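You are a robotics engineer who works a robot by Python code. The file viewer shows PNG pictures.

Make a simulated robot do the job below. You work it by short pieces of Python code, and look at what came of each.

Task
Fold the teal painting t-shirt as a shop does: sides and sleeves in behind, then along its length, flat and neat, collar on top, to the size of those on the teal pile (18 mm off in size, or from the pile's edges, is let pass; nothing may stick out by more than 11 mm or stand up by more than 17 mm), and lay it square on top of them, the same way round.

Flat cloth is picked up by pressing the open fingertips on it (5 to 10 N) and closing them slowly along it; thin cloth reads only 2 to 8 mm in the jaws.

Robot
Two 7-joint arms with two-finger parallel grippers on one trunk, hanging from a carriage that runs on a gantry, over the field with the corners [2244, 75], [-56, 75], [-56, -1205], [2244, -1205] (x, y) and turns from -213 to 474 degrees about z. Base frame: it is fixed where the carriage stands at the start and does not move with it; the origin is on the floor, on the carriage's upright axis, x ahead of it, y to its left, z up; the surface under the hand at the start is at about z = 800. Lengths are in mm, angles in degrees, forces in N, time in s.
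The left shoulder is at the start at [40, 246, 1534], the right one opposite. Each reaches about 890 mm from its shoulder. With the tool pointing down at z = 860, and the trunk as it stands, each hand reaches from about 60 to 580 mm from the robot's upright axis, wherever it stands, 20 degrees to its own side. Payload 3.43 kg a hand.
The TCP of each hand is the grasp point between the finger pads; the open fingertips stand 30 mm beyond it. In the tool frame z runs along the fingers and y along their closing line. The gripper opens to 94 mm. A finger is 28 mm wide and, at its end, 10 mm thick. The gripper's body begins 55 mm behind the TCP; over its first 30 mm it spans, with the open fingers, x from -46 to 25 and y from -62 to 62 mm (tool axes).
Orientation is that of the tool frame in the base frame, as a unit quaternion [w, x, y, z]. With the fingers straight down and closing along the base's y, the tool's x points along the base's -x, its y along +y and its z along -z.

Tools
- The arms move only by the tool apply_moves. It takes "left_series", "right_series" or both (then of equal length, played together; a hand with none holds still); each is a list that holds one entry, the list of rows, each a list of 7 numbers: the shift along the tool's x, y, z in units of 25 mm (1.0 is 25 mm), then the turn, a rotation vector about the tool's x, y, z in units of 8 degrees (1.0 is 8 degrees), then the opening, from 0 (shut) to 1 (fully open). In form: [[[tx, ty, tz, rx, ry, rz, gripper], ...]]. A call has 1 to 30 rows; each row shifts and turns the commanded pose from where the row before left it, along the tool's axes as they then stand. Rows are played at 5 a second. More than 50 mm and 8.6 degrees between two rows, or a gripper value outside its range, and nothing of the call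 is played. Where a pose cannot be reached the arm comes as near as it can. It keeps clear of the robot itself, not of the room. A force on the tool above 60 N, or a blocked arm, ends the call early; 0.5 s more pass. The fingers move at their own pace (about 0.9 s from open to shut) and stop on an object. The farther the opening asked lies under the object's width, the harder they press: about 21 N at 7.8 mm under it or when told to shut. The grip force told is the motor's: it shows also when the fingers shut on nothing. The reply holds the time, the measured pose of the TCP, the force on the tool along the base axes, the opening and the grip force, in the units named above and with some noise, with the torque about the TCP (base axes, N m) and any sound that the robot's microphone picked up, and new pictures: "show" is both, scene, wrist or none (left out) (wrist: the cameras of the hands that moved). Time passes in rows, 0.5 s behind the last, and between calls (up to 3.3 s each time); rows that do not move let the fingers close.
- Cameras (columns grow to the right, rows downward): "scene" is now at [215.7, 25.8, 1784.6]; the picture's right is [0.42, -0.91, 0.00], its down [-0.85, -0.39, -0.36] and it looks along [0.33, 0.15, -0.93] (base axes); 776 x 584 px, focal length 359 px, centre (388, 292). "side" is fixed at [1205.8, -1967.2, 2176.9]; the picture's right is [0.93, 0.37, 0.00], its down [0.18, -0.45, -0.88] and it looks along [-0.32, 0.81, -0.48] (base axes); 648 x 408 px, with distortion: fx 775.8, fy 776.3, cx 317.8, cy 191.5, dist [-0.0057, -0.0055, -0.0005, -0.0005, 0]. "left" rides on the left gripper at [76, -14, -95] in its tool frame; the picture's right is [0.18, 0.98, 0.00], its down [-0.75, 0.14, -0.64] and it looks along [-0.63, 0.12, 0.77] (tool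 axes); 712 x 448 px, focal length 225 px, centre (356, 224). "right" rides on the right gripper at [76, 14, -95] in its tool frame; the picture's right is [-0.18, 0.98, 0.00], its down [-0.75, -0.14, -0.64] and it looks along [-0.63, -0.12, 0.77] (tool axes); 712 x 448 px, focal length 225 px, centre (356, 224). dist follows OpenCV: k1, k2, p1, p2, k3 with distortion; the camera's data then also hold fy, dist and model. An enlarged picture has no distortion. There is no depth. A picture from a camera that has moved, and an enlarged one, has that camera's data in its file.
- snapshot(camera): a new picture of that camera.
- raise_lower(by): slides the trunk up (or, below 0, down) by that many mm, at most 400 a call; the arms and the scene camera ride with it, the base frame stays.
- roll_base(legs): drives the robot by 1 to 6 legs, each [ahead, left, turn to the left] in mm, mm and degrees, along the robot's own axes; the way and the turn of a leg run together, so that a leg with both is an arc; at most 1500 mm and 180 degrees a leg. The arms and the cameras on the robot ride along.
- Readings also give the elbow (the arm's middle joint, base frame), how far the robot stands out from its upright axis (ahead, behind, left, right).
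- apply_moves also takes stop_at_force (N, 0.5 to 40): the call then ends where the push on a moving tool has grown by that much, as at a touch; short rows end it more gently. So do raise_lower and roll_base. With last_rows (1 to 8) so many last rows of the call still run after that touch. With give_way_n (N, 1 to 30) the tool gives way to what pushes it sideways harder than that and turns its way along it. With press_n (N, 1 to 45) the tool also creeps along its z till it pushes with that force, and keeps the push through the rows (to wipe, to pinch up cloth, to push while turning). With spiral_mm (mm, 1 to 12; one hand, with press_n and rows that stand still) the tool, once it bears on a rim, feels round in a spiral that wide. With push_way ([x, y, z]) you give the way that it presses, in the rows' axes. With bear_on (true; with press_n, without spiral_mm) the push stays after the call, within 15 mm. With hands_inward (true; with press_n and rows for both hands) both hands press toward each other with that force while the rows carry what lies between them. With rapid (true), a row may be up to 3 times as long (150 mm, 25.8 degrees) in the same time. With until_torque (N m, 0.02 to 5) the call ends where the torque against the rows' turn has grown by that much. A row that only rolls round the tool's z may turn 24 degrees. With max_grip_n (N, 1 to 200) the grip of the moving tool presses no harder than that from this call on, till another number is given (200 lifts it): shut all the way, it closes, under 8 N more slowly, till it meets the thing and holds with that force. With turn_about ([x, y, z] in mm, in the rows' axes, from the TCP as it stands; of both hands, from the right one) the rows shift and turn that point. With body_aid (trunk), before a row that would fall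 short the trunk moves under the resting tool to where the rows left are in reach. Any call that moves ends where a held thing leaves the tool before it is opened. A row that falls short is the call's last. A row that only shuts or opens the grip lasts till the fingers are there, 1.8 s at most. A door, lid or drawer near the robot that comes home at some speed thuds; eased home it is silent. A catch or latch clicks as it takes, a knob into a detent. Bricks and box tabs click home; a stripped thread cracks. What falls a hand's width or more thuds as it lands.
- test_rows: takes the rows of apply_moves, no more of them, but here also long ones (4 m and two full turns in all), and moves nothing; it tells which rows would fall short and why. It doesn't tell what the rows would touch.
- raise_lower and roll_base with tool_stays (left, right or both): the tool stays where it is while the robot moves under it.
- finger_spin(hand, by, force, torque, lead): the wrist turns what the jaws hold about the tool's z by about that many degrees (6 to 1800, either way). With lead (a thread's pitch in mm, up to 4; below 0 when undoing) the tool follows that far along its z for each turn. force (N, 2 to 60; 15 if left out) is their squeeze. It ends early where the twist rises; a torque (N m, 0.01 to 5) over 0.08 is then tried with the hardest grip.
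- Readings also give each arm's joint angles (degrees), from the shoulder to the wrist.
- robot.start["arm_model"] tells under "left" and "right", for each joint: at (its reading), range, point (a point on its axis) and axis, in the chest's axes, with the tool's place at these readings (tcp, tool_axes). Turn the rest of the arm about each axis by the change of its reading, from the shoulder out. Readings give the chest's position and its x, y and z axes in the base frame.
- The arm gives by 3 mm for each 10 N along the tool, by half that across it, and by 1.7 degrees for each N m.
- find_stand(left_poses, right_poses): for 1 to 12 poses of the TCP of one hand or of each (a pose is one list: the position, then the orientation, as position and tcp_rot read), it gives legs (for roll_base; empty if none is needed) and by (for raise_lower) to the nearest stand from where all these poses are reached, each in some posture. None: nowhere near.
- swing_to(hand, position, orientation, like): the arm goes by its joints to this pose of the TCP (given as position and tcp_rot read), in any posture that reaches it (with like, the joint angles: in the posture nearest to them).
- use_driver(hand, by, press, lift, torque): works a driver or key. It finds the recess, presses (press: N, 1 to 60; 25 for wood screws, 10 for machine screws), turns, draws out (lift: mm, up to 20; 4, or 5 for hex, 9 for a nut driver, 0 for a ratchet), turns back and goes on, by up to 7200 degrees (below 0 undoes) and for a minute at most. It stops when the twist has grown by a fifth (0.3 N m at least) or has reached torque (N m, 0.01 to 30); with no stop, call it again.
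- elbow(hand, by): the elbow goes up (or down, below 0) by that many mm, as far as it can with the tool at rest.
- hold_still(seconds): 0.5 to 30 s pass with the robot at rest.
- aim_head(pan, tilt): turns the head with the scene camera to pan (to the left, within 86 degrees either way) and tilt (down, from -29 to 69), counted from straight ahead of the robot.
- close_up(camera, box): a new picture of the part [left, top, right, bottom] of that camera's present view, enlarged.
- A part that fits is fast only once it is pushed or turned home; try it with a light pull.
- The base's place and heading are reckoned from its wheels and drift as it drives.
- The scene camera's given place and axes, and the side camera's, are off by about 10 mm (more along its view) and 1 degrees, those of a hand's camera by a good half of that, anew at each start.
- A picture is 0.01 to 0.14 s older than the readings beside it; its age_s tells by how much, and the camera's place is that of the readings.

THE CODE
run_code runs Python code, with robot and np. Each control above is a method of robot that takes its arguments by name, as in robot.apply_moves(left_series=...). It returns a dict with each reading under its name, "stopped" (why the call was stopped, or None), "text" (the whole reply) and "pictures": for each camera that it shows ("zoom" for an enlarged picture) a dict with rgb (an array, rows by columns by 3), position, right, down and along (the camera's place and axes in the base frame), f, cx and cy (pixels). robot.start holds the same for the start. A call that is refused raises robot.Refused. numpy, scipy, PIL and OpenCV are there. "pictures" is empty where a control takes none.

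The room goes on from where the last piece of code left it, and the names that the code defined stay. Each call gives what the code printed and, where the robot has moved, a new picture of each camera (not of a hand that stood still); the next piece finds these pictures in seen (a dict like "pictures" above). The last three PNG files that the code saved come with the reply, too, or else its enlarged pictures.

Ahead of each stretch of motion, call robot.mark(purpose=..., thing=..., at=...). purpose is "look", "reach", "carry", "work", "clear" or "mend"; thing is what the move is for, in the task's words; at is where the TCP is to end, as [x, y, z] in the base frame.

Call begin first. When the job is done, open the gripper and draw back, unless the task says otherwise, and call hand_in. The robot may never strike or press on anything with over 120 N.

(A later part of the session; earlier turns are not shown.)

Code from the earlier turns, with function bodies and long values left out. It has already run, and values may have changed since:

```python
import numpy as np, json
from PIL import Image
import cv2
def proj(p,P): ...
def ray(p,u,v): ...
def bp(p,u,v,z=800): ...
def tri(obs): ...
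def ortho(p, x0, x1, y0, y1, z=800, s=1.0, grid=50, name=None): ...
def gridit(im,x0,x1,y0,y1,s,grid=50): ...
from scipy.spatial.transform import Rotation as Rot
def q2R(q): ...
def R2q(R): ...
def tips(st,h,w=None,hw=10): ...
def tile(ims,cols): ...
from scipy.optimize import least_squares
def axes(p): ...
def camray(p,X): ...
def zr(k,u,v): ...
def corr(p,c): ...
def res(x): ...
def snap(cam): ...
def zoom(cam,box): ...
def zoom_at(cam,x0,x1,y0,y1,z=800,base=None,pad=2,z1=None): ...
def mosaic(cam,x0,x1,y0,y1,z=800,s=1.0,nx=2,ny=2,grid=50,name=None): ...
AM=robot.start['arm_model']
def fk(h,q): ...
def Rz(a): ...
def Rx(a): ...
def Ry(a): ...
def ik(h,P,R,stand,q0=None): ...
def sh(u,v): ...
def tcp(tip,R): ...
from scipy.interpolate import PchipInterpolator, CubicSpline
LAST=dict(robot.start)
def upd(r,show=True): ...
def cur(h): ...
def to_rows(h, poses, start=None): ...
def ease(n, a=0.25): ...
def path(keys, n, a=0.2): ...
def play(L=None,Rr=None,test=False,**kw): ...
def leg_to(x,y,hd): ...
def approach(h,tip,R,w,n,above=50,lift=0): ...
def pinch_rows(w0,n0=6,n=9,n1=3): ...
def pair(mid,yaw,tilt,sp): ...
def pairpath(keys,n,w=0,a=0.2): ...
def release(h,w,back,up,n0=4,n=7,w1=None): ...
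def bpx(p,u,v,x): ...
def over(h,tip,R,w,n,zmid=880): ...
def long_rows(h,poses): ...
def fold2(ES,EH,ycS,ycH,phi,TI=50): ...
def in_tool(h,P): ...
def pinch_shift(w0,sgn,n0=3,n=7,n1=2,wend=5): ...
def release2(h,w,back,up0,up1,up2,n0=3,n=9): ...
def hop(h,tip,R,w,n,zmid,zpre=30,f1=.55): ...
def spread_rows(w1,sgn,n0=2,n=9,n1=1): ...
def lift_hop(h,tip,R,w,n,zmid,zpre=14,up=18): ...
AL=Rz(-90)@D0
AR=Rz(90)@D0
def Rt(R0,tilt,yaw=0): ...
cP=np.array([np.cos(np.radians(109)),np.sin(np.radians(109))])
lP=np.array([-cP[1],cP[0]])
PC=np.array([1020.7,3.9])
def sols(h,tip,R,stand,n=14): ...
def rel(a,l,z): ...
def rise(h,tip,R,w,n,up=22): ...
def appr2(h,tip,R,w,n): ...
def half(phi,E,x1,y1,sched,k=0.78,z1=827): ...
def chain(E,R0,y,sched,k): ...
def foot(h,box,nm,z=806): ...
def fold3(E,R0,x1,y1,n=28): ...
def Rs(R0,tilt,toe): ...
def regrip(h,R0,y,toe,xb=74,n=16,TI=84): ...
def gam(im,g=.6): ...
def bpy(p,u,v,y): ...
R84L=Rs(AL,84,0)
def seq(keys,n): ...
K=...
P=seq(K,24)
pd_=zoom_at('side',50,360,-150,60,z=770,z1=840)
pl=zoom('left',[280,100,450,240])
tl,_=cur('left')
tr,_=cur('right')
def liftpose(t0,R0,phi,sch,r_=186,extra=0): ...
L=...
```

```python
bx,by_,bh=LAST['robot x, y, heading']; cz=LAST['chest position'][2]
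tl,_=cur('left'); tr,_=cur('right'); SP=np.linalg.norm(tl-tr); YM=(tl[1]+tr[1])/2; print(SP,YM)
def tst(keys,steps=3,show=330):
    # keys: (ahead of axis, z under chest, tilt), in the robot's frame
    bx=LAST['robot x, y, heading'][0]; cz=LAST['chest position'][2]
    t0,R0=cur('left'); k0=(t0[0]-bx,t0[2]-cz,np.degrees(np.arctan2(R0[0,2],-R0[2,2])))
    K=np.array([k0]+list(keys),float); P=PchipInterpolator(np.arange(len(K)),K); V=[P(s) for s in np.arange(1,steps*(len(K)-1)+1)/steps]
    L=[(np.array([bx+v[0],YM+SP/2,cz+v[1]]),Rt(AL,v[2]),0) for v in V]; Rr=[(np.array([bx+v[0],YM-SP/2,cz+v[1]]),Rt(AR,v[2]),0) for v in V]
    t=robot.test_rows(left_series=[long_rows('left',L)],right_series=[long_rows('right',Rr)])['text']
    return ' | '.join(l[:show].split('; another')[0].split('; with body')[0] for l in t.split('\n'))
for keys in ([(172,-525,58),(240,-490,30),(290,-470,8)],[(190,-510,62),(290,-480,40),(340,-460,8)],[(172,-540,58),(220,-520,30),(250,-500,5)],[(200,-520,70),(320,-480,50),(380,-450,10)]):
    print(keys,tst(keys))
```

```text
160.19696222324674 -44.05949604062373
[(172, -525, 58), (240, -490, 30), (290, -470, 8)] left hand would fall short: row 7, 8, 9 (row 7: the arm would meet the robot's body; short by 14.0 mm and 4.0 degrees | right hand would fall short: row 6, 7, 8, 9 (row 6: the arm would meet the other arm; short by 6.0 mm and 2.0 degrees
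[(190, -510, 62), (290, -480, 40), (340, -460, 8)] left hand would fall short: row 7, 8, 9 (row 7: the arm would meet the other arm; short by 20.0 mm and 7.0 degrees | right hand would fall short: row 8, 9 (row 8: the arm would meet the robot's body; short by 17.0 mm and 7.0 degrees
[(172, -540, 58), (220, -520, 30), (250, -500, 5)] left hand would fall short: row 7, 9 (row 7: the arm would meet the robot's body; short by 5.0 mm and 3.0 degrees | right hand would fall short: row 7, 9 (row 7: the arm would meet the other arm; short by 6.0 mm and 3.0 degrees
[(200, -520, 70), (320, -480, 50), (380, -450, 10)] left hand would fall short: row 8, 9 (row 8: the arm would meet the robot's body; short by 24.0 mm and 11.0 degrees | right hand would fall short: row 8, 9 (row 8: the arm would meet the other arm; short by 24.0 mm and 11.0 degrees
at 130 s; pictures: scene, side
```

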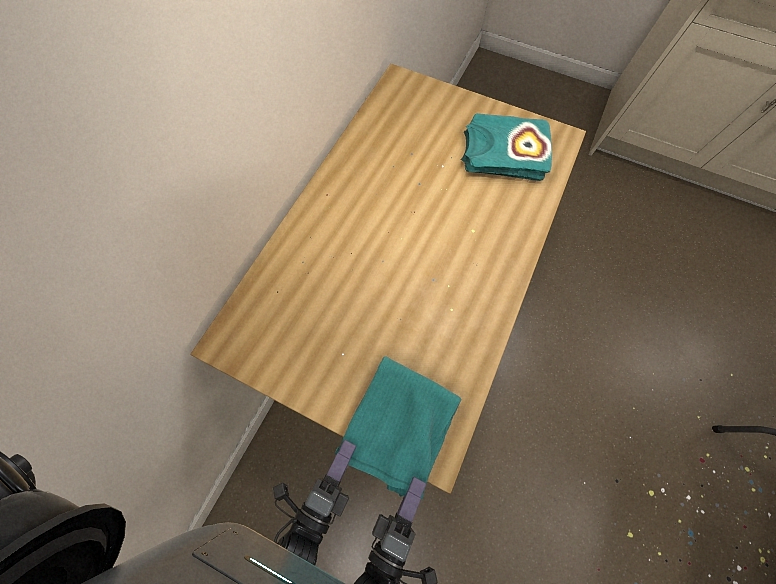

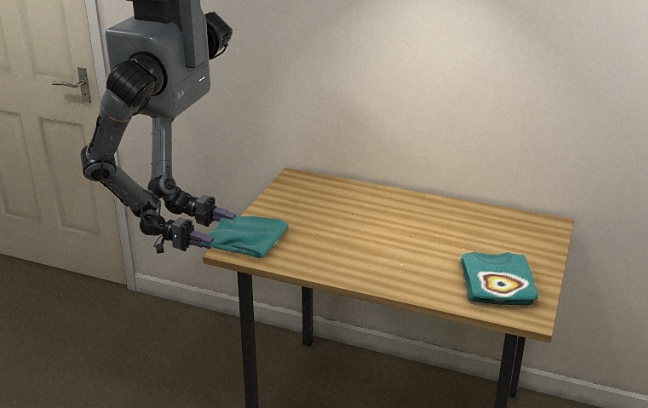

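```python
def ik5(h,P,R,stand,q5,q0):
    x,y,hd,zc=stand; Pc=Rz(hd).T@(np.array(P,float)-[x,y,zc]); Rc=Rz(hd).T@R; rg=np.array(AM[h]['range'])
    def f(q):
        p,r,_=fk(h,q); return np.r_[p-Pc,Rot.from_matrix(r@Rc.T).as_rotvec()*300,(q[4]-q5)*3]
    s=least_squares(f,np.clip(q0,rg[:,0]+1,rg[:,1]-1),bounds=(rg[:,0],rg[:,1])); pts=fk(h,s.x)[2]
    return s.x,np.linalg.norm(s.fun),pts
for a,dz,tl_ in ((157,-594,84),(172,-525,58),(240,-490,30),(290,-470,8),(235,-445,0),(340,-560,-30),(330,-630,-55)):
    print(a,dz,tl_); R=Rt(AL,tl_); P=tcp([a,80,dz],R)
    for q5 in (60,30,0,-30,-60):
        best=None
        for seed in ([-40,-10,-20,80,q5,20,-90],[-20,-5,-25,110,q5,-70,-70]):
            q,e,pts=ik5('left',P,R,(0,0,0,0),q5,seed)
            if best is None or e<best[1]-1: best=(q,e,pts)
        q,e,pts=best; print('   ',q.round(0),'e',round(e),'elbow',pts[3].round(0),'j5',pts[4].round(0))
```

```text
157 -594 84
    [-38.  -2. -42.  62.  60.  50. -63.] e 0 elbow [-148.  214. -282.] j5 [-106.   53. -512.]
    [-45.  -6. -25.  70.  30.  57. -85.] e 0 elbow [-177.  196. -257.] j5 [ -97.   74. -501.]
    [ -48.  -12.  -11.   72.    0.   59. -106.] e 0 elbow [-186.  170. -243.] j5 [ -95.   99. -503.]
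    [ -47.  -19.    5.   70.  -30.   57. -127.] e 0 elbow [-176.  141. -241.] j5 [ -98.  120. -514.]
    [ -41.  -23.   22.   59.  -60.   53. -149.] e 7 elbow [-144.  124. -259.] j5 [-107.  136. -541.]
172 -525 58
    [-43.  18. -58. 108.  60.   2. -88.] e 0 elbow [-175.  324. -252.] j5 [ -79.   80. -365.]
    [ -61.    1.  -33.  111.   30.   11. -100.] e 0 elbow [-244.  236. -188.] j5 [ -72.   83. -355.]
    [ -66.  -16.  -15.  109.    2.   14. -111.] e 21 elbow [-242.  142. -159.] j5 [ -61.   91. -372.]
    [ -66.  -23.   -1.  107.  -20.   15. -115.] e 55 elbow [-232.  113. -155.] j5 [ -71.  131. -389.]
    [ -66.  -23.    9.  107.  -36.   16. -114.] e 111 elbow [-234.  118. -156.] j5 [ -91.  179. -394.]
240 -490 30
    [ -44.   -4.  -42.  128.   60.  -40. -128.] e 0 elbow [-175.  201. -259.] j5 [  66.   49. -268.]
    [ -59.  -23.  -27.  129.   32.  -35. -133.] e 14 elbow [-208.  101. -182.] j5 [  61.   60. -268.]
    [  47.   34. -119.  130.   -0.  -92.   23.] e 0 elbow [ 246.  412. -214.] j5 [ 158.  152. -287.]
    [  35.   36. -100.  129.  -30.  -93.   38.] e 0 elbow [ 201.  423. -243.] j5 [ 174.  141. -279.]
    [ 20.  34. -81. 128. -60. -96.  52.] e 0 elbow [ 146.  410. -279.] j5 [ 187.  128. -275.]
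290 -470 8
    [  15.   28.  -75.  124.   60. -106.  -73.] e 0 elbow [ 128.  379. -301.] j5 [ 191.  102. -283.]
    [  -1.   24.  -56.  126.   30. -102.  -61.] e 0 elbow [  55.  361. -320.] j5 [ 196.  117. -278.]
    [ -11.   16.  -40.  126.   -0. -101.  -48.] e 0 elbow [   1.  323. -329.] j5 [ 205.  132. -275.]
    [ -17.    6.  -26.  126.  -30. -102.  -35.] e 0 elbow [ -32.  265. -332.] j5 [ 219.  143. -275.]
    [ -20.   -8.  -14.  124.  -60. -106.  -22.] e 0 elbow [ -44.  189. -325.] j5 [ 234.  149. -277.]
235 -445 0
    [  17.   30.  -80.  131.   60. -115.  -67.] e 3 elbow [ 134.  390. -294.] j5 [ 168.  109. -260.]
    [  -2.   24.  -57.  132.   30. -112.  -59.] e 0 elbow [  44.  363. -320.] j5 [ 173.  118. -255.]
    [ -16.   13.  -39.  132.    0. -111.  -50.] e 0 elbow [ -30.  306. -328.] j5 [ 180.  127. -253.]
    [ -25.   -2.  -24.  132.  -30. -112.  -41.] e 0 elbow [ -75.  224. -320.] j5 [ 188.  135. -255.]
    [ -29.  -19.  -11.  131.  -60. -115.  -32.] e 3 elbow [ -87.  130. -294.] j5 [ 196.  141. -260.]
340 -560 -30
    [  15.   -4.  -36.   67.   57. -115. -114.] e 34 elbow [ 149.  203. -319.] j5 [ 376.   48. -392.]
    [   9.   -5.  -26.   77.   29. -115.  -93.] e 17 elbow [ 119.  201. -328.] j5 [ 370.   75. -375.]
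    [   6.  -10.  -14.   79.    0. -115.  -73.] e 10 elbow [ 103.  179. -328.] j5 [ 373.  100. -372.]
    [   6.  -16.   -1.   77.  -29. -115.  -53.] e 17 elbow [ 106.  153. -320.] j5 [ 382.  121. -382.]
    [  11.  -19.   11.   67.  -57. -115.  -32.] e 34 elbow [ 132.  139. -310.] j5 [ 400.  136. -406.]
330 -630 -55
    [  37.  -18.  -13.   11.   57. -106. -127.] e 34 elbow [ 255.  135. -239.] j5 [ 433.   43. -442.]
    [  37.  -16.   -6.   10.   29. -103. -103.] e 13 elbow [ 262.  148. -239.] j5 [ 443.   67. -443.]
    [  38.  -14.    1.   10.   -0. -102.  -76.] e 5 elbow [ 266.  166. -242.] j5 [ 450.   99. -449.]
    [  37.  -11.    7.   10.  -29. -103.  -50.] e 13 elbow [ 267.  185. -246.] j5 [ 452.  132. -456.]
    [  37.   -9.   14.   11.  -57. -106.  -25.] e 34 elbow [ 264.  198. -252.] j5 [ 448.  157. -465.]
at 130 s; pictures: none, as the robot has not moved
```

```python
for keys in ([(260,-585,58),(320,-550,28),(280,-505,0)],
             [(175,-550,62),(300,-545,40),(340,-520,15),(280,-505,0)],
             [(300,-590,70),(400,-560,40),(400,-520,10),(280,-505,0)],
             [(200,-610,45),(240,-600,15),(250,-505,0)],
             [(160,-640,50),(180,-640,10),(200,-510,0)],
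             [(300,-560,84),(420,-500,60),(450,-480,25),(400,-490,0),(280,-505,0)]):
    print(keys,tst(keys))
```

```text
[(260, -585, 58), (320, -550, 28), (280, -505, 0)] left hand would fall short: row 7 (row 7: the arm would meet the other arm; short by 4.0 mm and 3.0 degrees
[(175, -550, 62), (300, -545, 40), (340, -520, 15), (280, -505, 0)] left hand would fall short: row 8 (row 8: the arm would meet the other arm; short by 6.0 mm and 3.0 degrees
[(300, -590, 70), (400, -560, 40), (400, -520, 10), (280, -505, 0)] every row is in reach
[(200, -610, 45), (240, -600, 15), (250, -505, 0)] every row is in reach
[(160, -640, 50), (180, -640, 10), (200, -510, 0)] every row is in reach
[(300, -560, 84), (420, -500, 60), (450, -480, 25), (400, -490, 0), (280, -505, 0)] every row is in reach
at 130 s; pictures: scene, side
```

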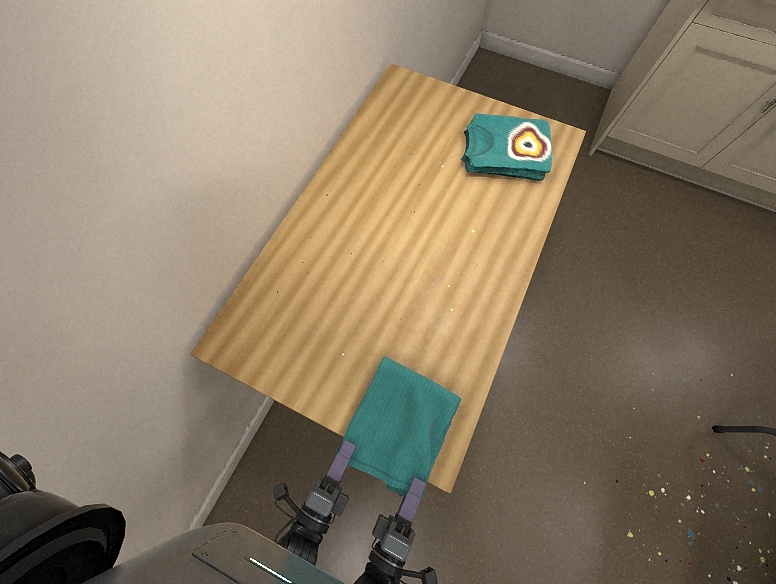

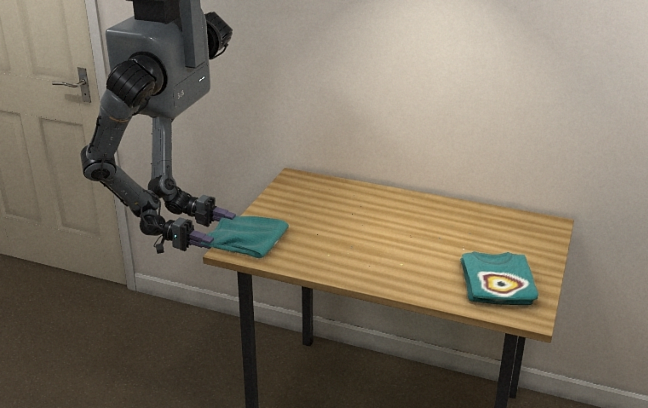

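```python
for keys in ([(195,-590,48),(230,-570,18),(225,-500,0)],[(190,-598,48),(215,-580,16),(190,-500,0)]):
    print(keys,tst(keys))
pre=[(195,-598,46),(230,-585,16),(200,-500,0)]
for a0,t0_,t1,t2,t3 in ((90,-5,-18,-35,-50),(110,-5,-15,-32,-48),(130,-3,-12,-28,-42),(70,-8,-22,-40,-55)):
    keys=pre+[(a0,-500,t0_),(a0+85,-530,t1),(a0+155,-605,t2),(a0+180,-690,t3)]
    print(a0,tst(keys,4))
```

```text
[(195, -590, 48), (230, -570, 18), (225, -500, 0)] left hand would fall short: row 8, 9 (row 8: the arm would meet the robot's body; short by 22.0 mm and 5.0 degrees | right hand would fall short: row 7 (row 7: the arm would meet the other arm; short by 17.0 mm and 7.0 degrees
[(190, -598, 48), (215, -580, 16), (190, -500, 0)] left hand would fall short: row 7 (row 7: the arm would meet the other arm; short by 9.0 mm and 3.0 degrees | right hand would fall short: row 7 (row 7: the arm would meet the other arm; short by 15.0 mm and 6.0 degrees
90 left hand would fall short: row 10, 11, 12, 13, 14, 15, 16, 17, 18, 19, 20, 21, 22, 23, 24, 25, 26, 27, 28 (row 10: the arm would meet the robot's body; short by 17.0 mm and 3.0 degrees | right hand would fall short: row 27, 28 (row 27: the arm would meet the robot's body; short by 24.0 mm and 4.0 degrees
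110 left hand would fall short: row 10, 11, 12, 13, 14, 15, 16, 17, 18, 19, 20, 21, 22, 23, 24, 25, 26, 27, 28 (row 10: the arm would meet the robot's body; short by 17.0 mm and 3.0 degrees; the last pose is in reach with the trunk moved by -100.0 mm | right hand would fall short: row 27, 28 (row 27: the arm would meet the robot's body; short by 24.0 mm and 4.0 degrees
130 left hand would fall short: row 10, 11, 12, 13, 14, 15, 16, 17, 18, 19, 20, 21, 22, 23, 24, 25, 26, 27, 28 (row 10: the arm would meet the robot's body; short by 19.0 mm and 3.0 degrees | right hand would fall short: row 27, 28 (row 27: the arm would meet the robot's body; short by 24.0 mm and 3.0 degrees
70 left hand would fall short: row 10, 11, 12, 13, 14, 15, 16, 17, 18, 19, 20, 21, 22, 23, 24, 25, 26, 27, 28 (row 10: the arm would meet the robot's body; short by 17.0 mm and 3.0 degrees; the last pose is in reach with the trunk moved by -100.0 mm | right hand would fall short: row 22, 23, 24, 25, 26, 27, 28 (row 22: joint 6 at its end (1 is at the shoulder); short by 30.0 mm and 5.0 degrees; the last pose is in reach with the trunk moved by -100.0 mm
at 130 s; pictures: scene, side
```

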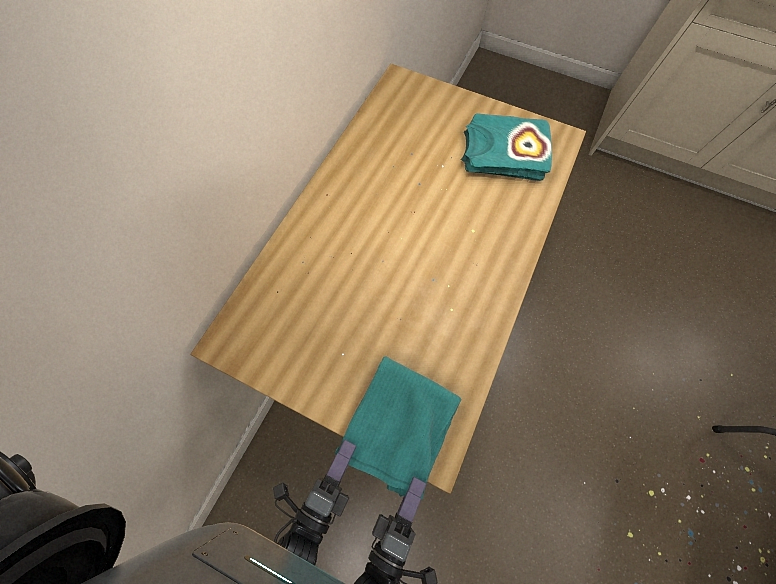

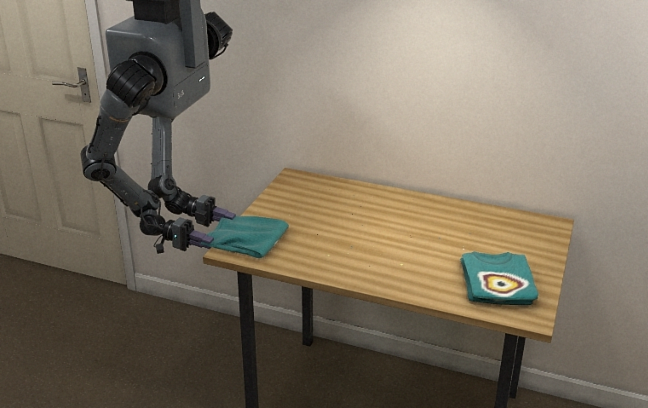

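```python
post=[(150,-535,-12),(200,-610,-35),(220,-692,-56),(270,-672,-56)]
for pre in ([(280,-565,68),(370,-520,40),(370,-500,8),(220,-500,0)],
            [(250,-575,62),(330,-545,35),(330,-515,6),(220,-500,0)],
            [(200,-610,45),(240,-600,15),(250,-505,0),(220,-500,0)],
            [(300,-590,70),(400,-560,40),(400,-520,10),(220,-500,0)],
            [(300,-560,80),(410,-505,55),(430,-495,15),(240,-500,0)]):
    print(pre,tst(pre+post,3),'\n')
```

```text
[(280, -565, 68), (370, -520, 40), (370, -500, 8), (220, -500, 0)] left hand would fall short: row 20, 21, 22, 23, 24 (row 20: the arm would meet the robot's body; short by 14.0 mm and 3.0 degrees; the last pose is in reach with the trunk moved by -150.0 mm | right hand would fall short: row 20, 21, 22, 23, 24 (row 20: the arm would meet the robot's body; short by 16.0 mm and 3.0 degrees; the last pose is in reach with the trunk moved by -100.0 mm 

[(250, -575, 62), (330, -545, 35), (330, -515, 6), (220, -500, 0)] left hand would fall short: row 20, 21, 22, 23, 24 (row 20: the arm would meet the robot's body; short by 14.0 mm and 3.0 degrees; the last pose is in reach with the trunk moved by -150.0 mm | right hand would fall short: row 20, 21, 22, 23, 24 (row 20: the arm would meet the robot's body; short by 16.0 mm and 3.0 degrees; the last pose is in reach with the trunk moved by -100.0 mm 

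[(200, -610, 45), (240, -600, 15), (250, -505, 0), (220, -500, 0)] left hand would fall short: row 20, 21, 22, 23, 24 (row 20: the arm would meet the robot's body; short by 14.0 mm and 3.0 degrees; the last pose is in reach with the trunk moved by -150.0 mm | right hand would fall short: row 20, 21, 22, 23, 24 (row 20: the arm would meet the robot's body; short by 16.0 mm and 3.0 degrees; the last pose is in reach with the trunk moved by -100.0 mm 

[(300, -590, 70), (400, -560, 40), (400, -520, 10), (220, -500, 0)] left hand would fall short: row 20, 21, 22, 23, 24 (row 20: the arm would meet the robot's body; short by 14.0 mm and 3.0 degrees; the last pose is in reach with the trunk moved by -150.0 mm | right hand would fall short: row 20, 21, 22, 23, 24 (row 20: the arm would meet the robot's body; short by 16.0 mm and 3.0 degrees; the last pose is in reach with the trunk moved by -100.0 mm 

[(300, -560, 80), (410, -505, 55), (430, -495, 15), (240, -500, 0)] left hand would fall short: row 20, 21, 22, 23, 24 (row 20: the arm would meet the robot's body; short by 14.0 mm and 3.0 degrees; the last pose is in reach with the trunk moved by -150.0 mm | right hand would fall short: row 20, 21, 22, 23, 24 (row 20: the arm would meet the robot's body; short by 16.0 mm and 3.0 degrees; the last pose is in reach with the trunk moved by -100.0 mm
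at 130 s; pictures: scene, side
```

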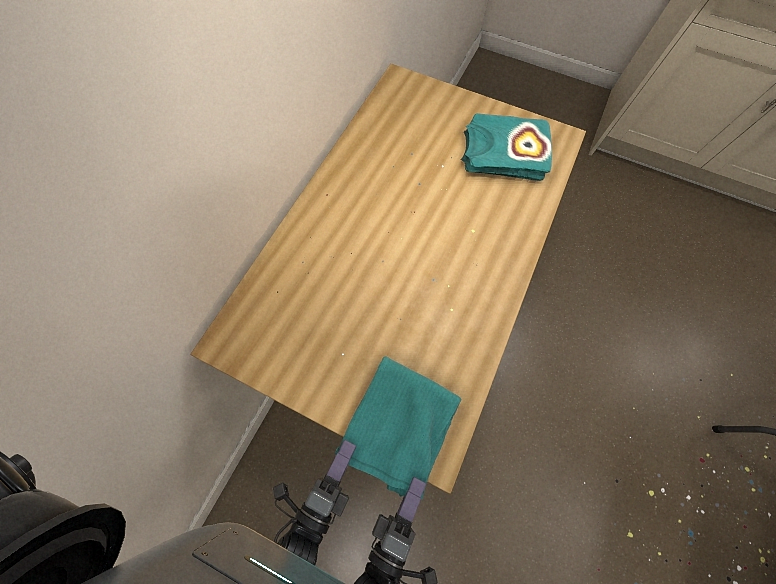

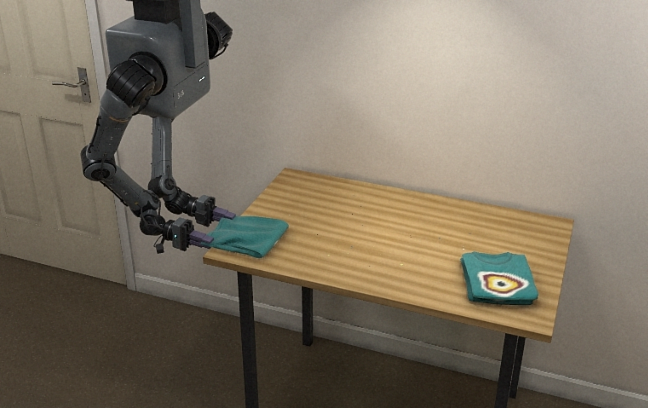

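```python
import re
pre=[(250,-575,62),(330,-545,35),(330,-515,6),(240,-500,0)]
def ok(keys,steps=3):
    t=tst(keys,steps); 
    if 'every row' in t: return 'ok'
    m=re.search(r'\(row (\d+): ([^;]*);',t); return m.group(1)+':'+('body' if 'body' in m.group(2) else 'arm' if 'other arm' in m.group(2) else m.group(2)[:8])
for dzf in (-690,-660,-630,-600):
    for af in (120,180,240,300):
        out=[]
        for tf in (-35,-45,-55):
            out.append(ok(pre+[(af-70,dzf+155,-8),(af-20,dzf+80,tf*.55),(af,dzf,tf)]))
        print(dzf,af,out)
```

```text
-690 120 ['7:arm', '7:arm', '21:body']
-690 180 ['7:arm', '21:body', '21:body']
-690 240 ['21:body', '21:body', '20:body']
-690 300 ['20:body', '20:body', '20:body']
-660 120 ['7:arm', '7:arm', '7:arm']
-660 180 ['7:arm', '7:arm', '21:body']
-660 240 ['7:arm', '7:arm', '19:joint 6 ']
-660 300 ['21:body', '21:body', '20:body']
-630 120 ['15:body', '15:body', '15:body']
-630 180 ['15:body', '15:body', '18:joint 6 ']
-630 240 ['7:arm', '19:joint 6 ', '17:joint 6 ']
-630 300 ['7:arm', '16:joint 6 ', '16:joint 6 ']
-600 120 ['14:body', '14:body', '14:body']
-600 180 ['14:body', '14:body', '14:body']
-600 240 ['15:joint 6 ', '15:joint 6 ', '15:joint 6 ']
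-600 300 ['15:joint 6 ', '15:joint 6 ', '15:joint 6 ']
at 130 s; pictures: scene, side
```

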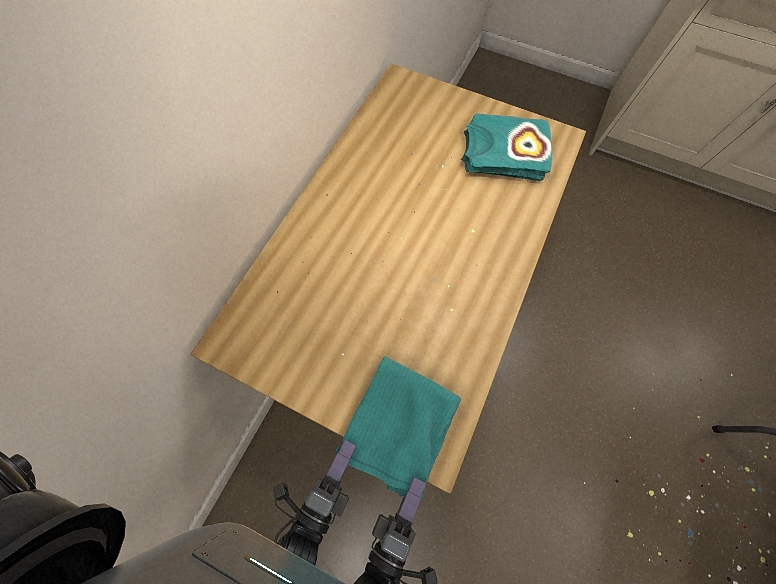

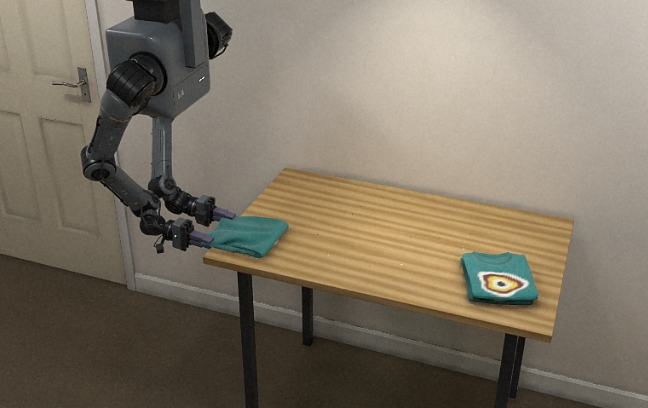

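```python
def ok2(keys,steps=3):
    t=tst(keys,steps)
    if 'every row' in t: return 'ok'
    return [(m[0],m[1],m[2][:28],m[3]) for m in re.findall(r'(left|right) hand would fall short: row ([\d, ]+) \(row \d+: ([^;]*); short by ([\d.]+)',t)]
post=[(100,-506,-8),(150,-582,-28),(170,-662,-50)]
for pre in ([(163,-568,64),(200,-600,40),(225,-590,12),(190,-520,0)],
            [(163,-568,64),(185,-625,38),(200,-625,10),(180,-520,0)],
            [(200,-612,45),(235,-602,15),(230,-520,0)],
            [(163,-568,64),(280,-560,50),(350,-530,25),(300,-505,0)],
            [(163,-568,64),(230,-605,42),(265,-585,12),(220,-515,0)]):
    print(pre,ok2(pre+post,4))
```

```text
[(163, -568, 64), (200, -600, 40), (225, -590, 12), (190, -520, 0)] [('left', '13', 'the arm would meet the other', '7.0')]
[(163, -568, 64), (185, -625, 38), (200, -625, 10), (180, -520, 0)] ok
[(200, -612, 45), (235, -602, 15), (230, -520, 0)] ok
[(163, -568, 64), (280, -560, 50), (350, -530, 25), (300, -505, 0)] [('left', '12', 'the arm would meet the other', '6.0')]
[(163, -568, 64), (230, -605, 42), (265, -585, 12), (220, -515, 0)] ok
at 130 s; pictures: scene, side
```

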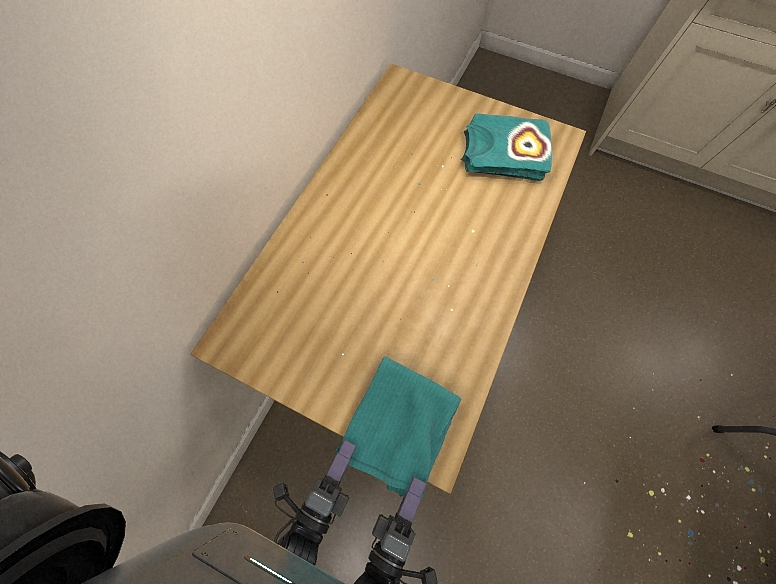

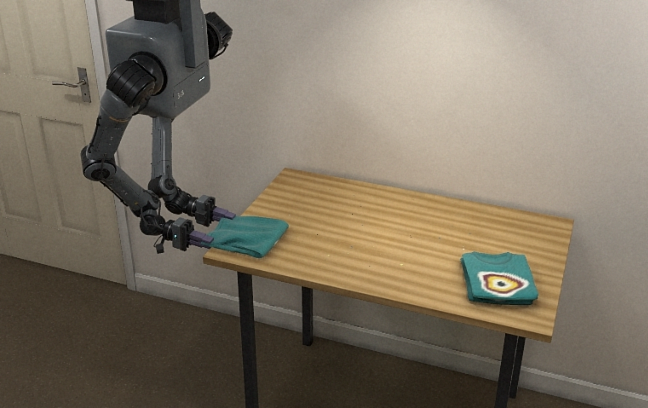

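```python
robot.mark(purpose='carry',thing='teal painting t-shirt',at=[75,36,1070])
r=upd(robot.raise_lower(by=142))
Image.fromarray(zoom_at('side',50,360,-150,60,z=790,z1=980)['rgb']).save('a.png')
def rpath(keys,n,a=0.2,lat=None):
    # keys in the robot's frame: (s, ahead, z under chest, tilt)
    bx,by_,bh=LAST['robot x, y, heading']; cz=LAST['chest position'][2]; out=[]
    for h,R0,sg in(('left',AL,1),('right',AR,-1)):
        t0,Rc=cur(h); d=Rz(bh).T@(t0-[bx,by_,cz]); Rl=Rz(bh).T@Rc; tl0=np.degrees(np.arctan2(Rl[0,2],-Rl[2,2]))
        K=np.array([(0,d[0],d[2],tl0,d[1])]+[(*k,sg*SP/2+(0 if lat is None else lat)) for k in keys],float); P=PchipInterpolator(K[:,0]/K[-1,0],K[:,1:])
        E=Rl@Rt(R0,tl0).T; Ev=Rot.from_matrix(E).as_rotvec(); Q=[]
        for s in ease(n,a):
            v=P(min(s,1)); Q.append((Rz(bh)@np.array([v[0],v[3],v[1]])+[bx,by_,cz],Rz(bh)@Rot.from_rotvec(Ev*max(0,1-2*s)).as_matrix()@Rt(R0,v[2]),0))
        out.append(Q)
    return out
L,Rr=rpath([(1.1,203,-611,45),(2.0,235,-600,15),(2.8,225,-525,1),(3.9,110,-506,-6)],28,a=0.12)
t=robot.test_rows(left_series=[to_rows('left',L)],right_series=[to_rows('right',Rr)])['text']; print(t)
if 'every row' in t:
    r=play(L,Rr)
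    Image.fromarray(zoom_at('side',0,200,-150,60,z=800,z1=1100)['rgb']).save('b.png')
```

```text
stopped: None | base [-35.2, -47.5, 0.6] chest [-37.3, -49.4, 1541.5]
  left tip [121.9  35.5 947.8] z [ 0.99  0.   -0.11] y [ 0.11 -0.    0.99] F [-0.4, 3.9, -0.5] w 8.4 gf 13.7 q [-41.0, -2.0, -35.5, 66.8, 47.5, 52.8, -72.8] el [-204.0, 164.0, 1270.0]
  right tip [ 121.7 -124.2  947.4] z [ 1.  -0.  -0.1] y [-0.1  0.  -1. ] F [3.1, -2.1, -3.2] w 9.3 gf 21.0 q [-35.2, -2.9, -45.1, 57.3, 67.4, 48.6, -57.5] el [-170.0, -258.0, 1253.0]
every row is in reach
stopped: None | base [-35.2, -47.5, 0.6] chest [-37.2, -49.4, 1542.2]
  left tip [  72.6   34.3 1036.6] z [-0.1  -0.   -0.99] y [ 0.99  0.   -0.1 ] F [2.5, 1.2, 0.0] w 8.4 gf 13.2 q [6.4, 33.2, -91.4, 129.8, 61.5, -103.0, -60.4] el [28.0, 357.0, 1243.0]
  right tip [  75.9 -126.7 1036.4] z [-0.11 -0.01 -0.99] y [-0.99 -0.01  0.11] F [0.5, 0.3, 1.6] w 9.0 gf 20.2 q [7.4, 32.5, -92.1, 129.3, 61.5, -104.0, -58.6] el [47.0, -450.0, 1242.0]
at 139 s; pictures: scene, right, left, side, a.png, b.png
```

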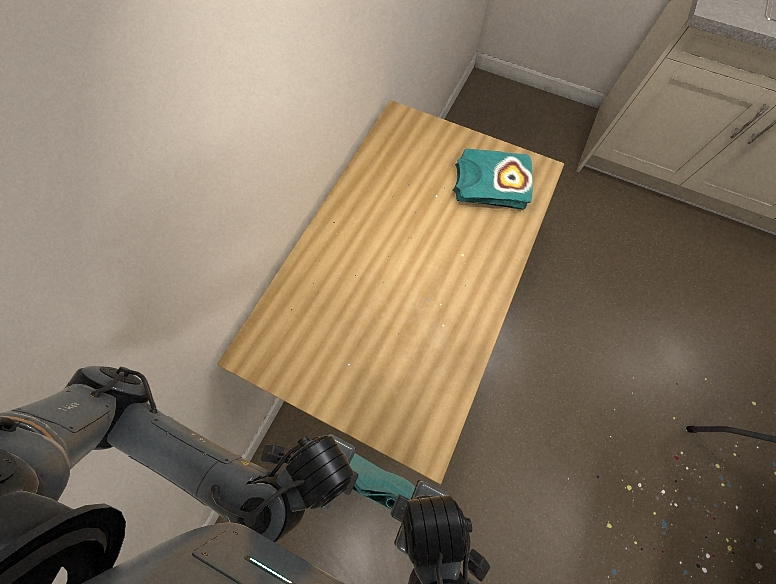

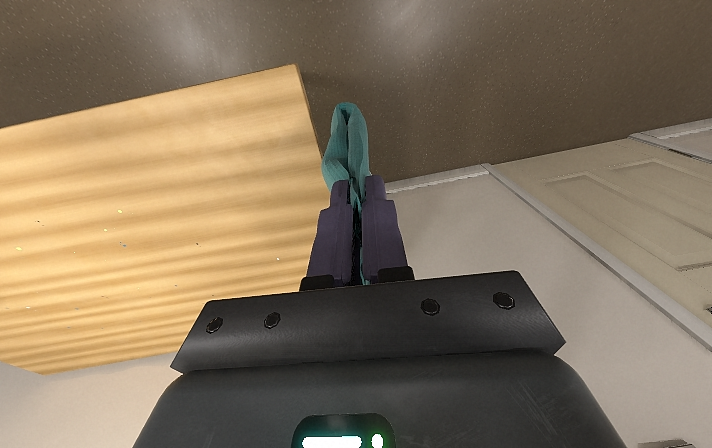

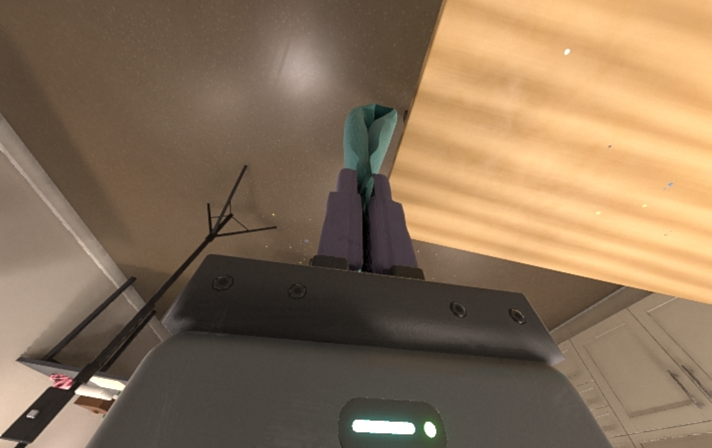

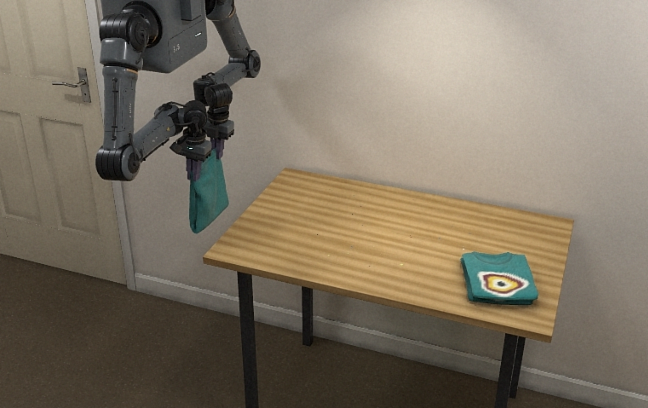

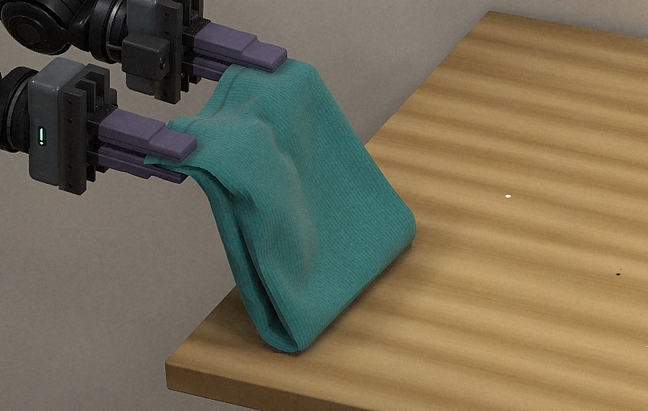

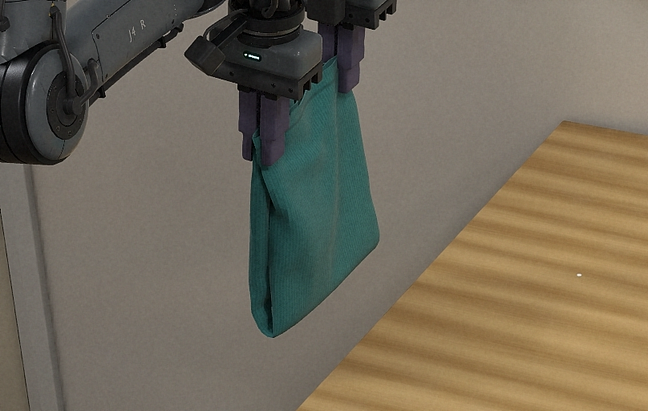

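```python
pd_=zoom_at('side',0,200,-150,60,z=800,z1=1100)
print('F bottom',bpy(pd_,270,337,-141),'N bottom',bpy(pd_,379,243,54))
def chk(L,Rr):
    t=robot.test_rows(left_series=[long_rows('left',L)],right_series=[long_rows('right',Rr)])['text']
    return 'ok' if 'every row' in t else [(m[0],m[1],m[2][:28],m[3]) for m in re.findall(r'(left|right) hand would fall short: row ([\d, ]+) \(row \d+: ([^;]*); short by ([\d.]+)',t)]
for af,dzf in ((226,-662),(206,-652),(190,-645),(206,-662)):
    for tf in (-42,-47,-52):
        L,Rr=rpath([(1,110+(af-110)*.5,-506+(dzf+506)*.33,-6+(tf+6)*.28),(2,110+(af-110)*.87,-506+(dzf+506)*.72,-6+(tf+6)*.68),(2.7,af,dzf,tf)],18)
        print(af,dzf,tf,chk(L,Rr))
```

```text
F bottom [  74.57983324 -141.          842.18401757] N bottom [ 95.22457257  54.         847.00685857]
226 -662 -42 ok
226 -662 -47 ok
226 -662 -52 [('left', '17', 'the arm would meet the robot', '5.0'), ('right', '17', 'the arm would meet the robot', '5.0')]
206 -652 -42 ok
206 -652 -47 ok
206 -652 -52 [('left', '17', 'the arm would meet the robot', '4.0')]
190 -645 -42 ok
190 -645 -47 ok
190 -645 -52 [('left', '15', 'joint 6 at its end (1 is at ', '12.0'), ('right', '15', 'joint 6 at its end (1 is at ', '10.0')]
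206 -662 -42 ok
206 -662 -47 ok
206 -662 -52 ok
at 140 s; pictures: scene, side, 455_zoom.png
```

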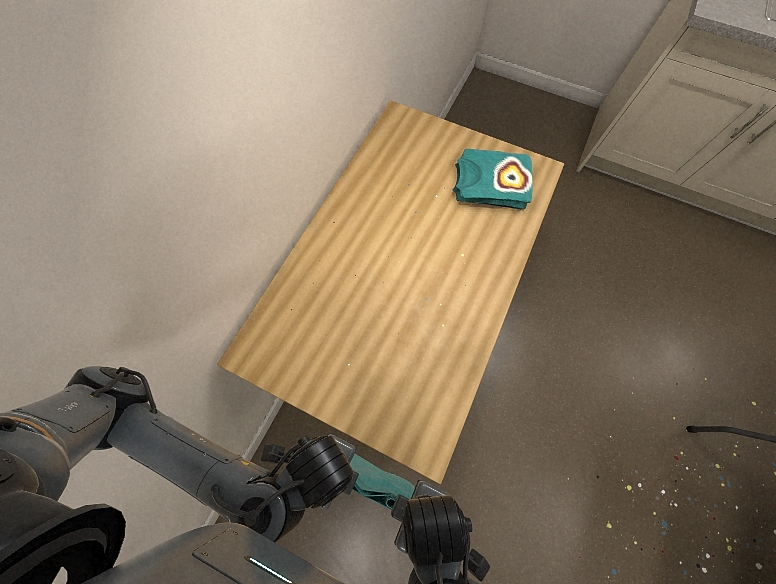

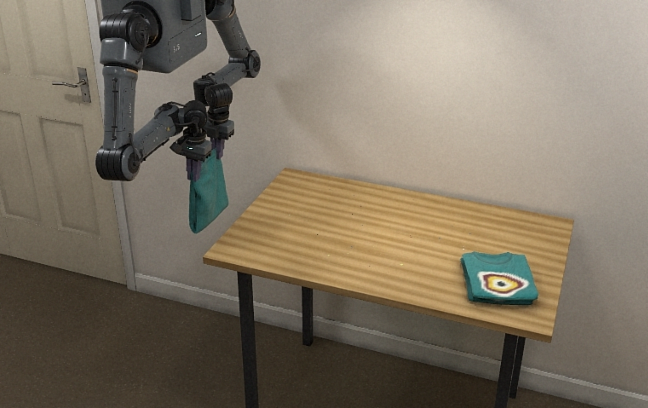

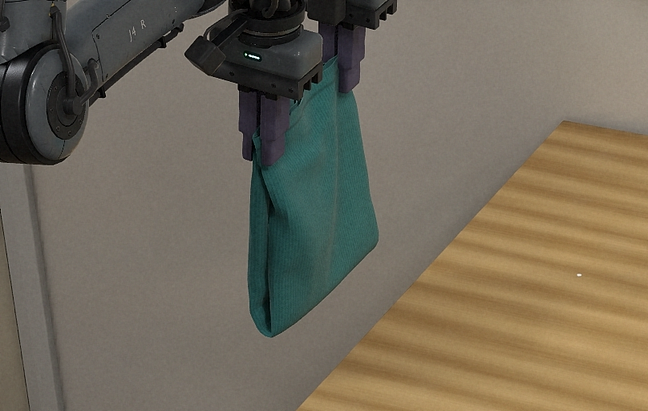

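```python
b=PC+cP*(-275); lg=leg_to(b[0],b[1],109); print(b,lg)
tip=PC+cP*(-165)+lP*80
robot.mark(purpose='carry',thing='teal painting t-shirt',at=[float(tip[0]),float(tip[1]),1066])
r=upd(robot.roll_base(legs=[lg]))
mosaic('scene',820,1240,-230,300,z=799,s=1.6,nx=2,ny=2,name='a.png')
Image.fromarray(zoom_at('side',880,1200,-200,150,z=800,z1=1050)['rgb']).save('b.png')
```

```text
[1110.23124248 -256.11760829] [571.2602370634453, -1231.9216739894173, 108.4]
stopped: None | base [1114.2, -277.6, 107.6] chest [1115.9, -277.4, 1542.2]
  left tip [1004.3 -195.5 1036.7] z [ 0.03 -0.1  -0.99] y [-0.29  0.95 -0.1 ] F [-0.8, 0.3, -1.0] w 8.4 gf 13.4 q [6.3, 33.1, -91.2, 129.8, 61.6, -103.2, -60.7] el [708.0, -330.0, 1243.0]
  right tip [1157.2 -147.1 1036.2] z [ 0.04 -0.1  -0.99] y [ 0.29 -0.95  0.11] F [-0.3, 0.0, 1.2] w 9.0 gf 20.1 q [7.3, 32.3, -92.0, 129.1, 61.6, -104.2, -58.7] el [1475.0, -83.0, 1241.0]
at 148 s; pictures: scene, right, left, side, a.png, b.png
```

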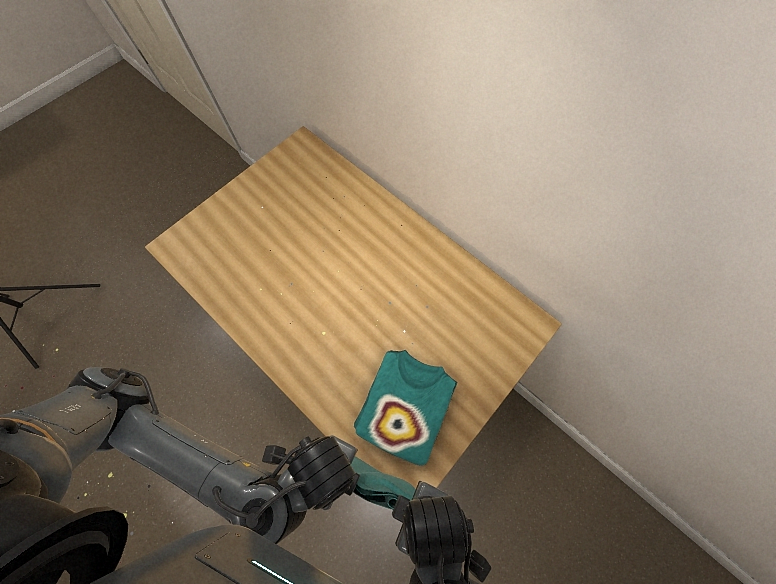

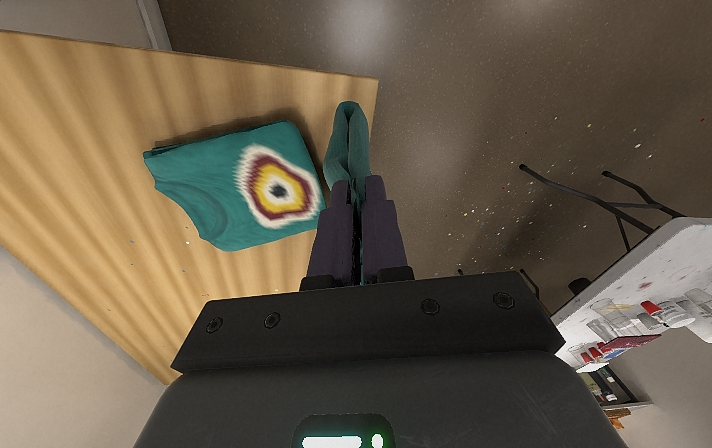

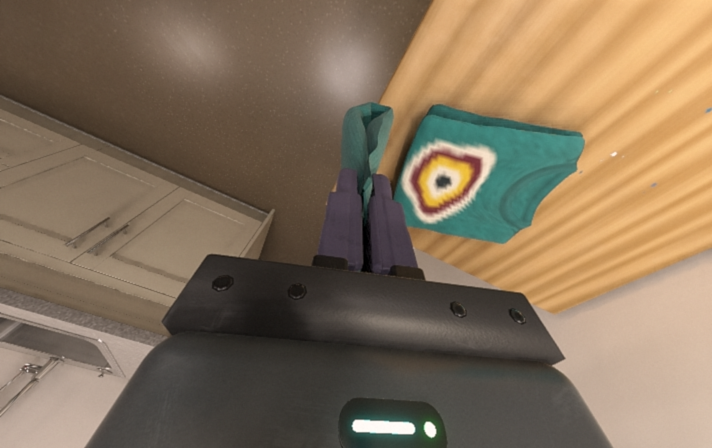

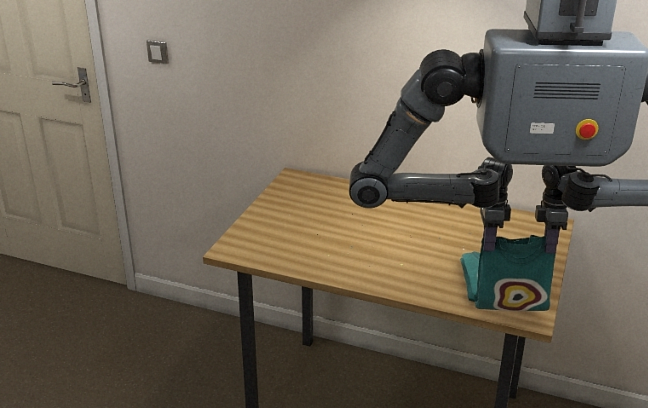

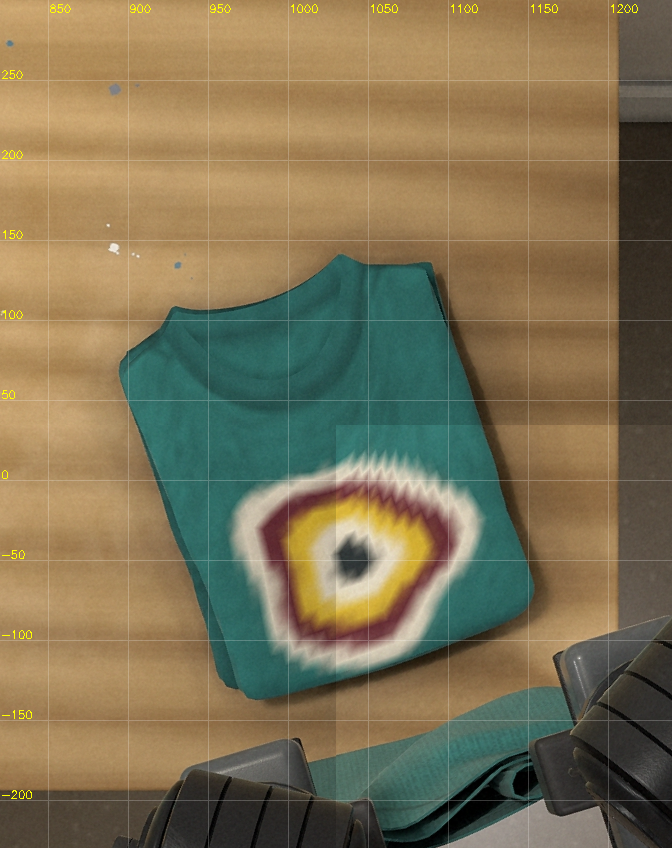

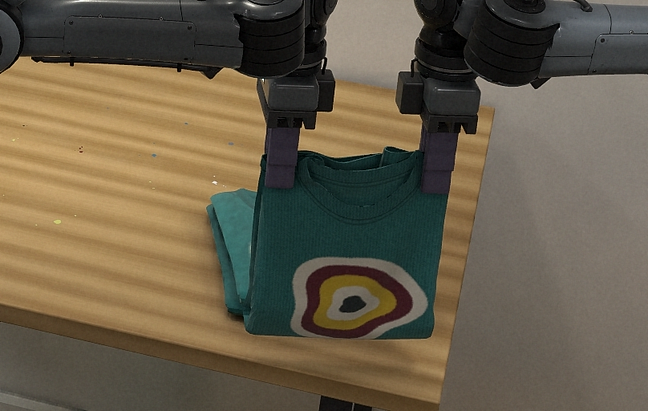

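```python
def pview(cam,z=830,s=2.6,ext=(150,165),name=None,rect=None,base=None):
    # pile frame: up = collar direction, right = -lateral
    ls=np.arange(ext[0],-ext[0],-1/s); cs=np.arange(ext[1],-ext[1],-1/s); Lg,Cg=np.meshgrid(ls,cs)
    P=np.concatenate([PC+Lg[...,None]*lP+Cg[...,None]*cP,np.full_like(Lg,z)[...,None]],-1)
    if base is None:
        b=snap(cam); uv=proj(b,P[::20,::20]).reshape(-1,2); H,W=b['rgb'].shape[:2]
        p=zoom(cam,[max(0,uv[:,0].min()-3),max(0,uv[:,1].min()-3),min(W,uv[:,0].max()+6),min(H,uv[:,1].max()+6)])
    else: p=base
    uv=proj(p,P).astype(np.float32); im=cv2.remap(p['rgb'],uv[...,0]-.5,uv[...,1]-.5,cv2.INTER_CUBIC); im=gam(im,.8); ov=im.copy()
    for l in range(-140,141,20): c=int((ext[0]-l)*s); cv2.line(ov,(c,0),(c,im.shape[0]),(255,255,255),1)
    for k in range(-160,161,20): r_=int((ext[1]-k)*s); cv2.line(ov,(0,r_),(im.shape[1],r_),(255,255,255),1)
    im=cv2.addWeighted(ov,.18,im,.82,0)
    for l in range(-140,141,20): cv2.putText(im,str(l),(int((ext[0]-l)*s)+1,12),0,.36,(255,255,0),1)
    for k in range(-160,161,20): cv2.putText(im,str(k),(1,int((ext[1]-k)*s)-2),0,.36,(255,255,0),1)
    if rect: cv2.rectangle(im,(int((ext[0]-rect[1])*s),int((ext[1]-rect[3])*s)),(int((ext[0]-rect[0])*s),int((ext[1]-rect[2])*s)),(255,0,0),1)
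    if name: Image.fromarray(im).save(name)
    return im,p
im,pPile=pview('scene',829,name='a.png'); print(pPile['position'])
a,pPl=pview('left',829,s=2); b,pPr=pview('right',829,s=2); Image.fromarray(np.hstack([a,b])).save('b.png')
```

```text
[1026.81053372  -79.75031988 1777.3797585 ]
at 148 s; pictures: a.png, b.png
```

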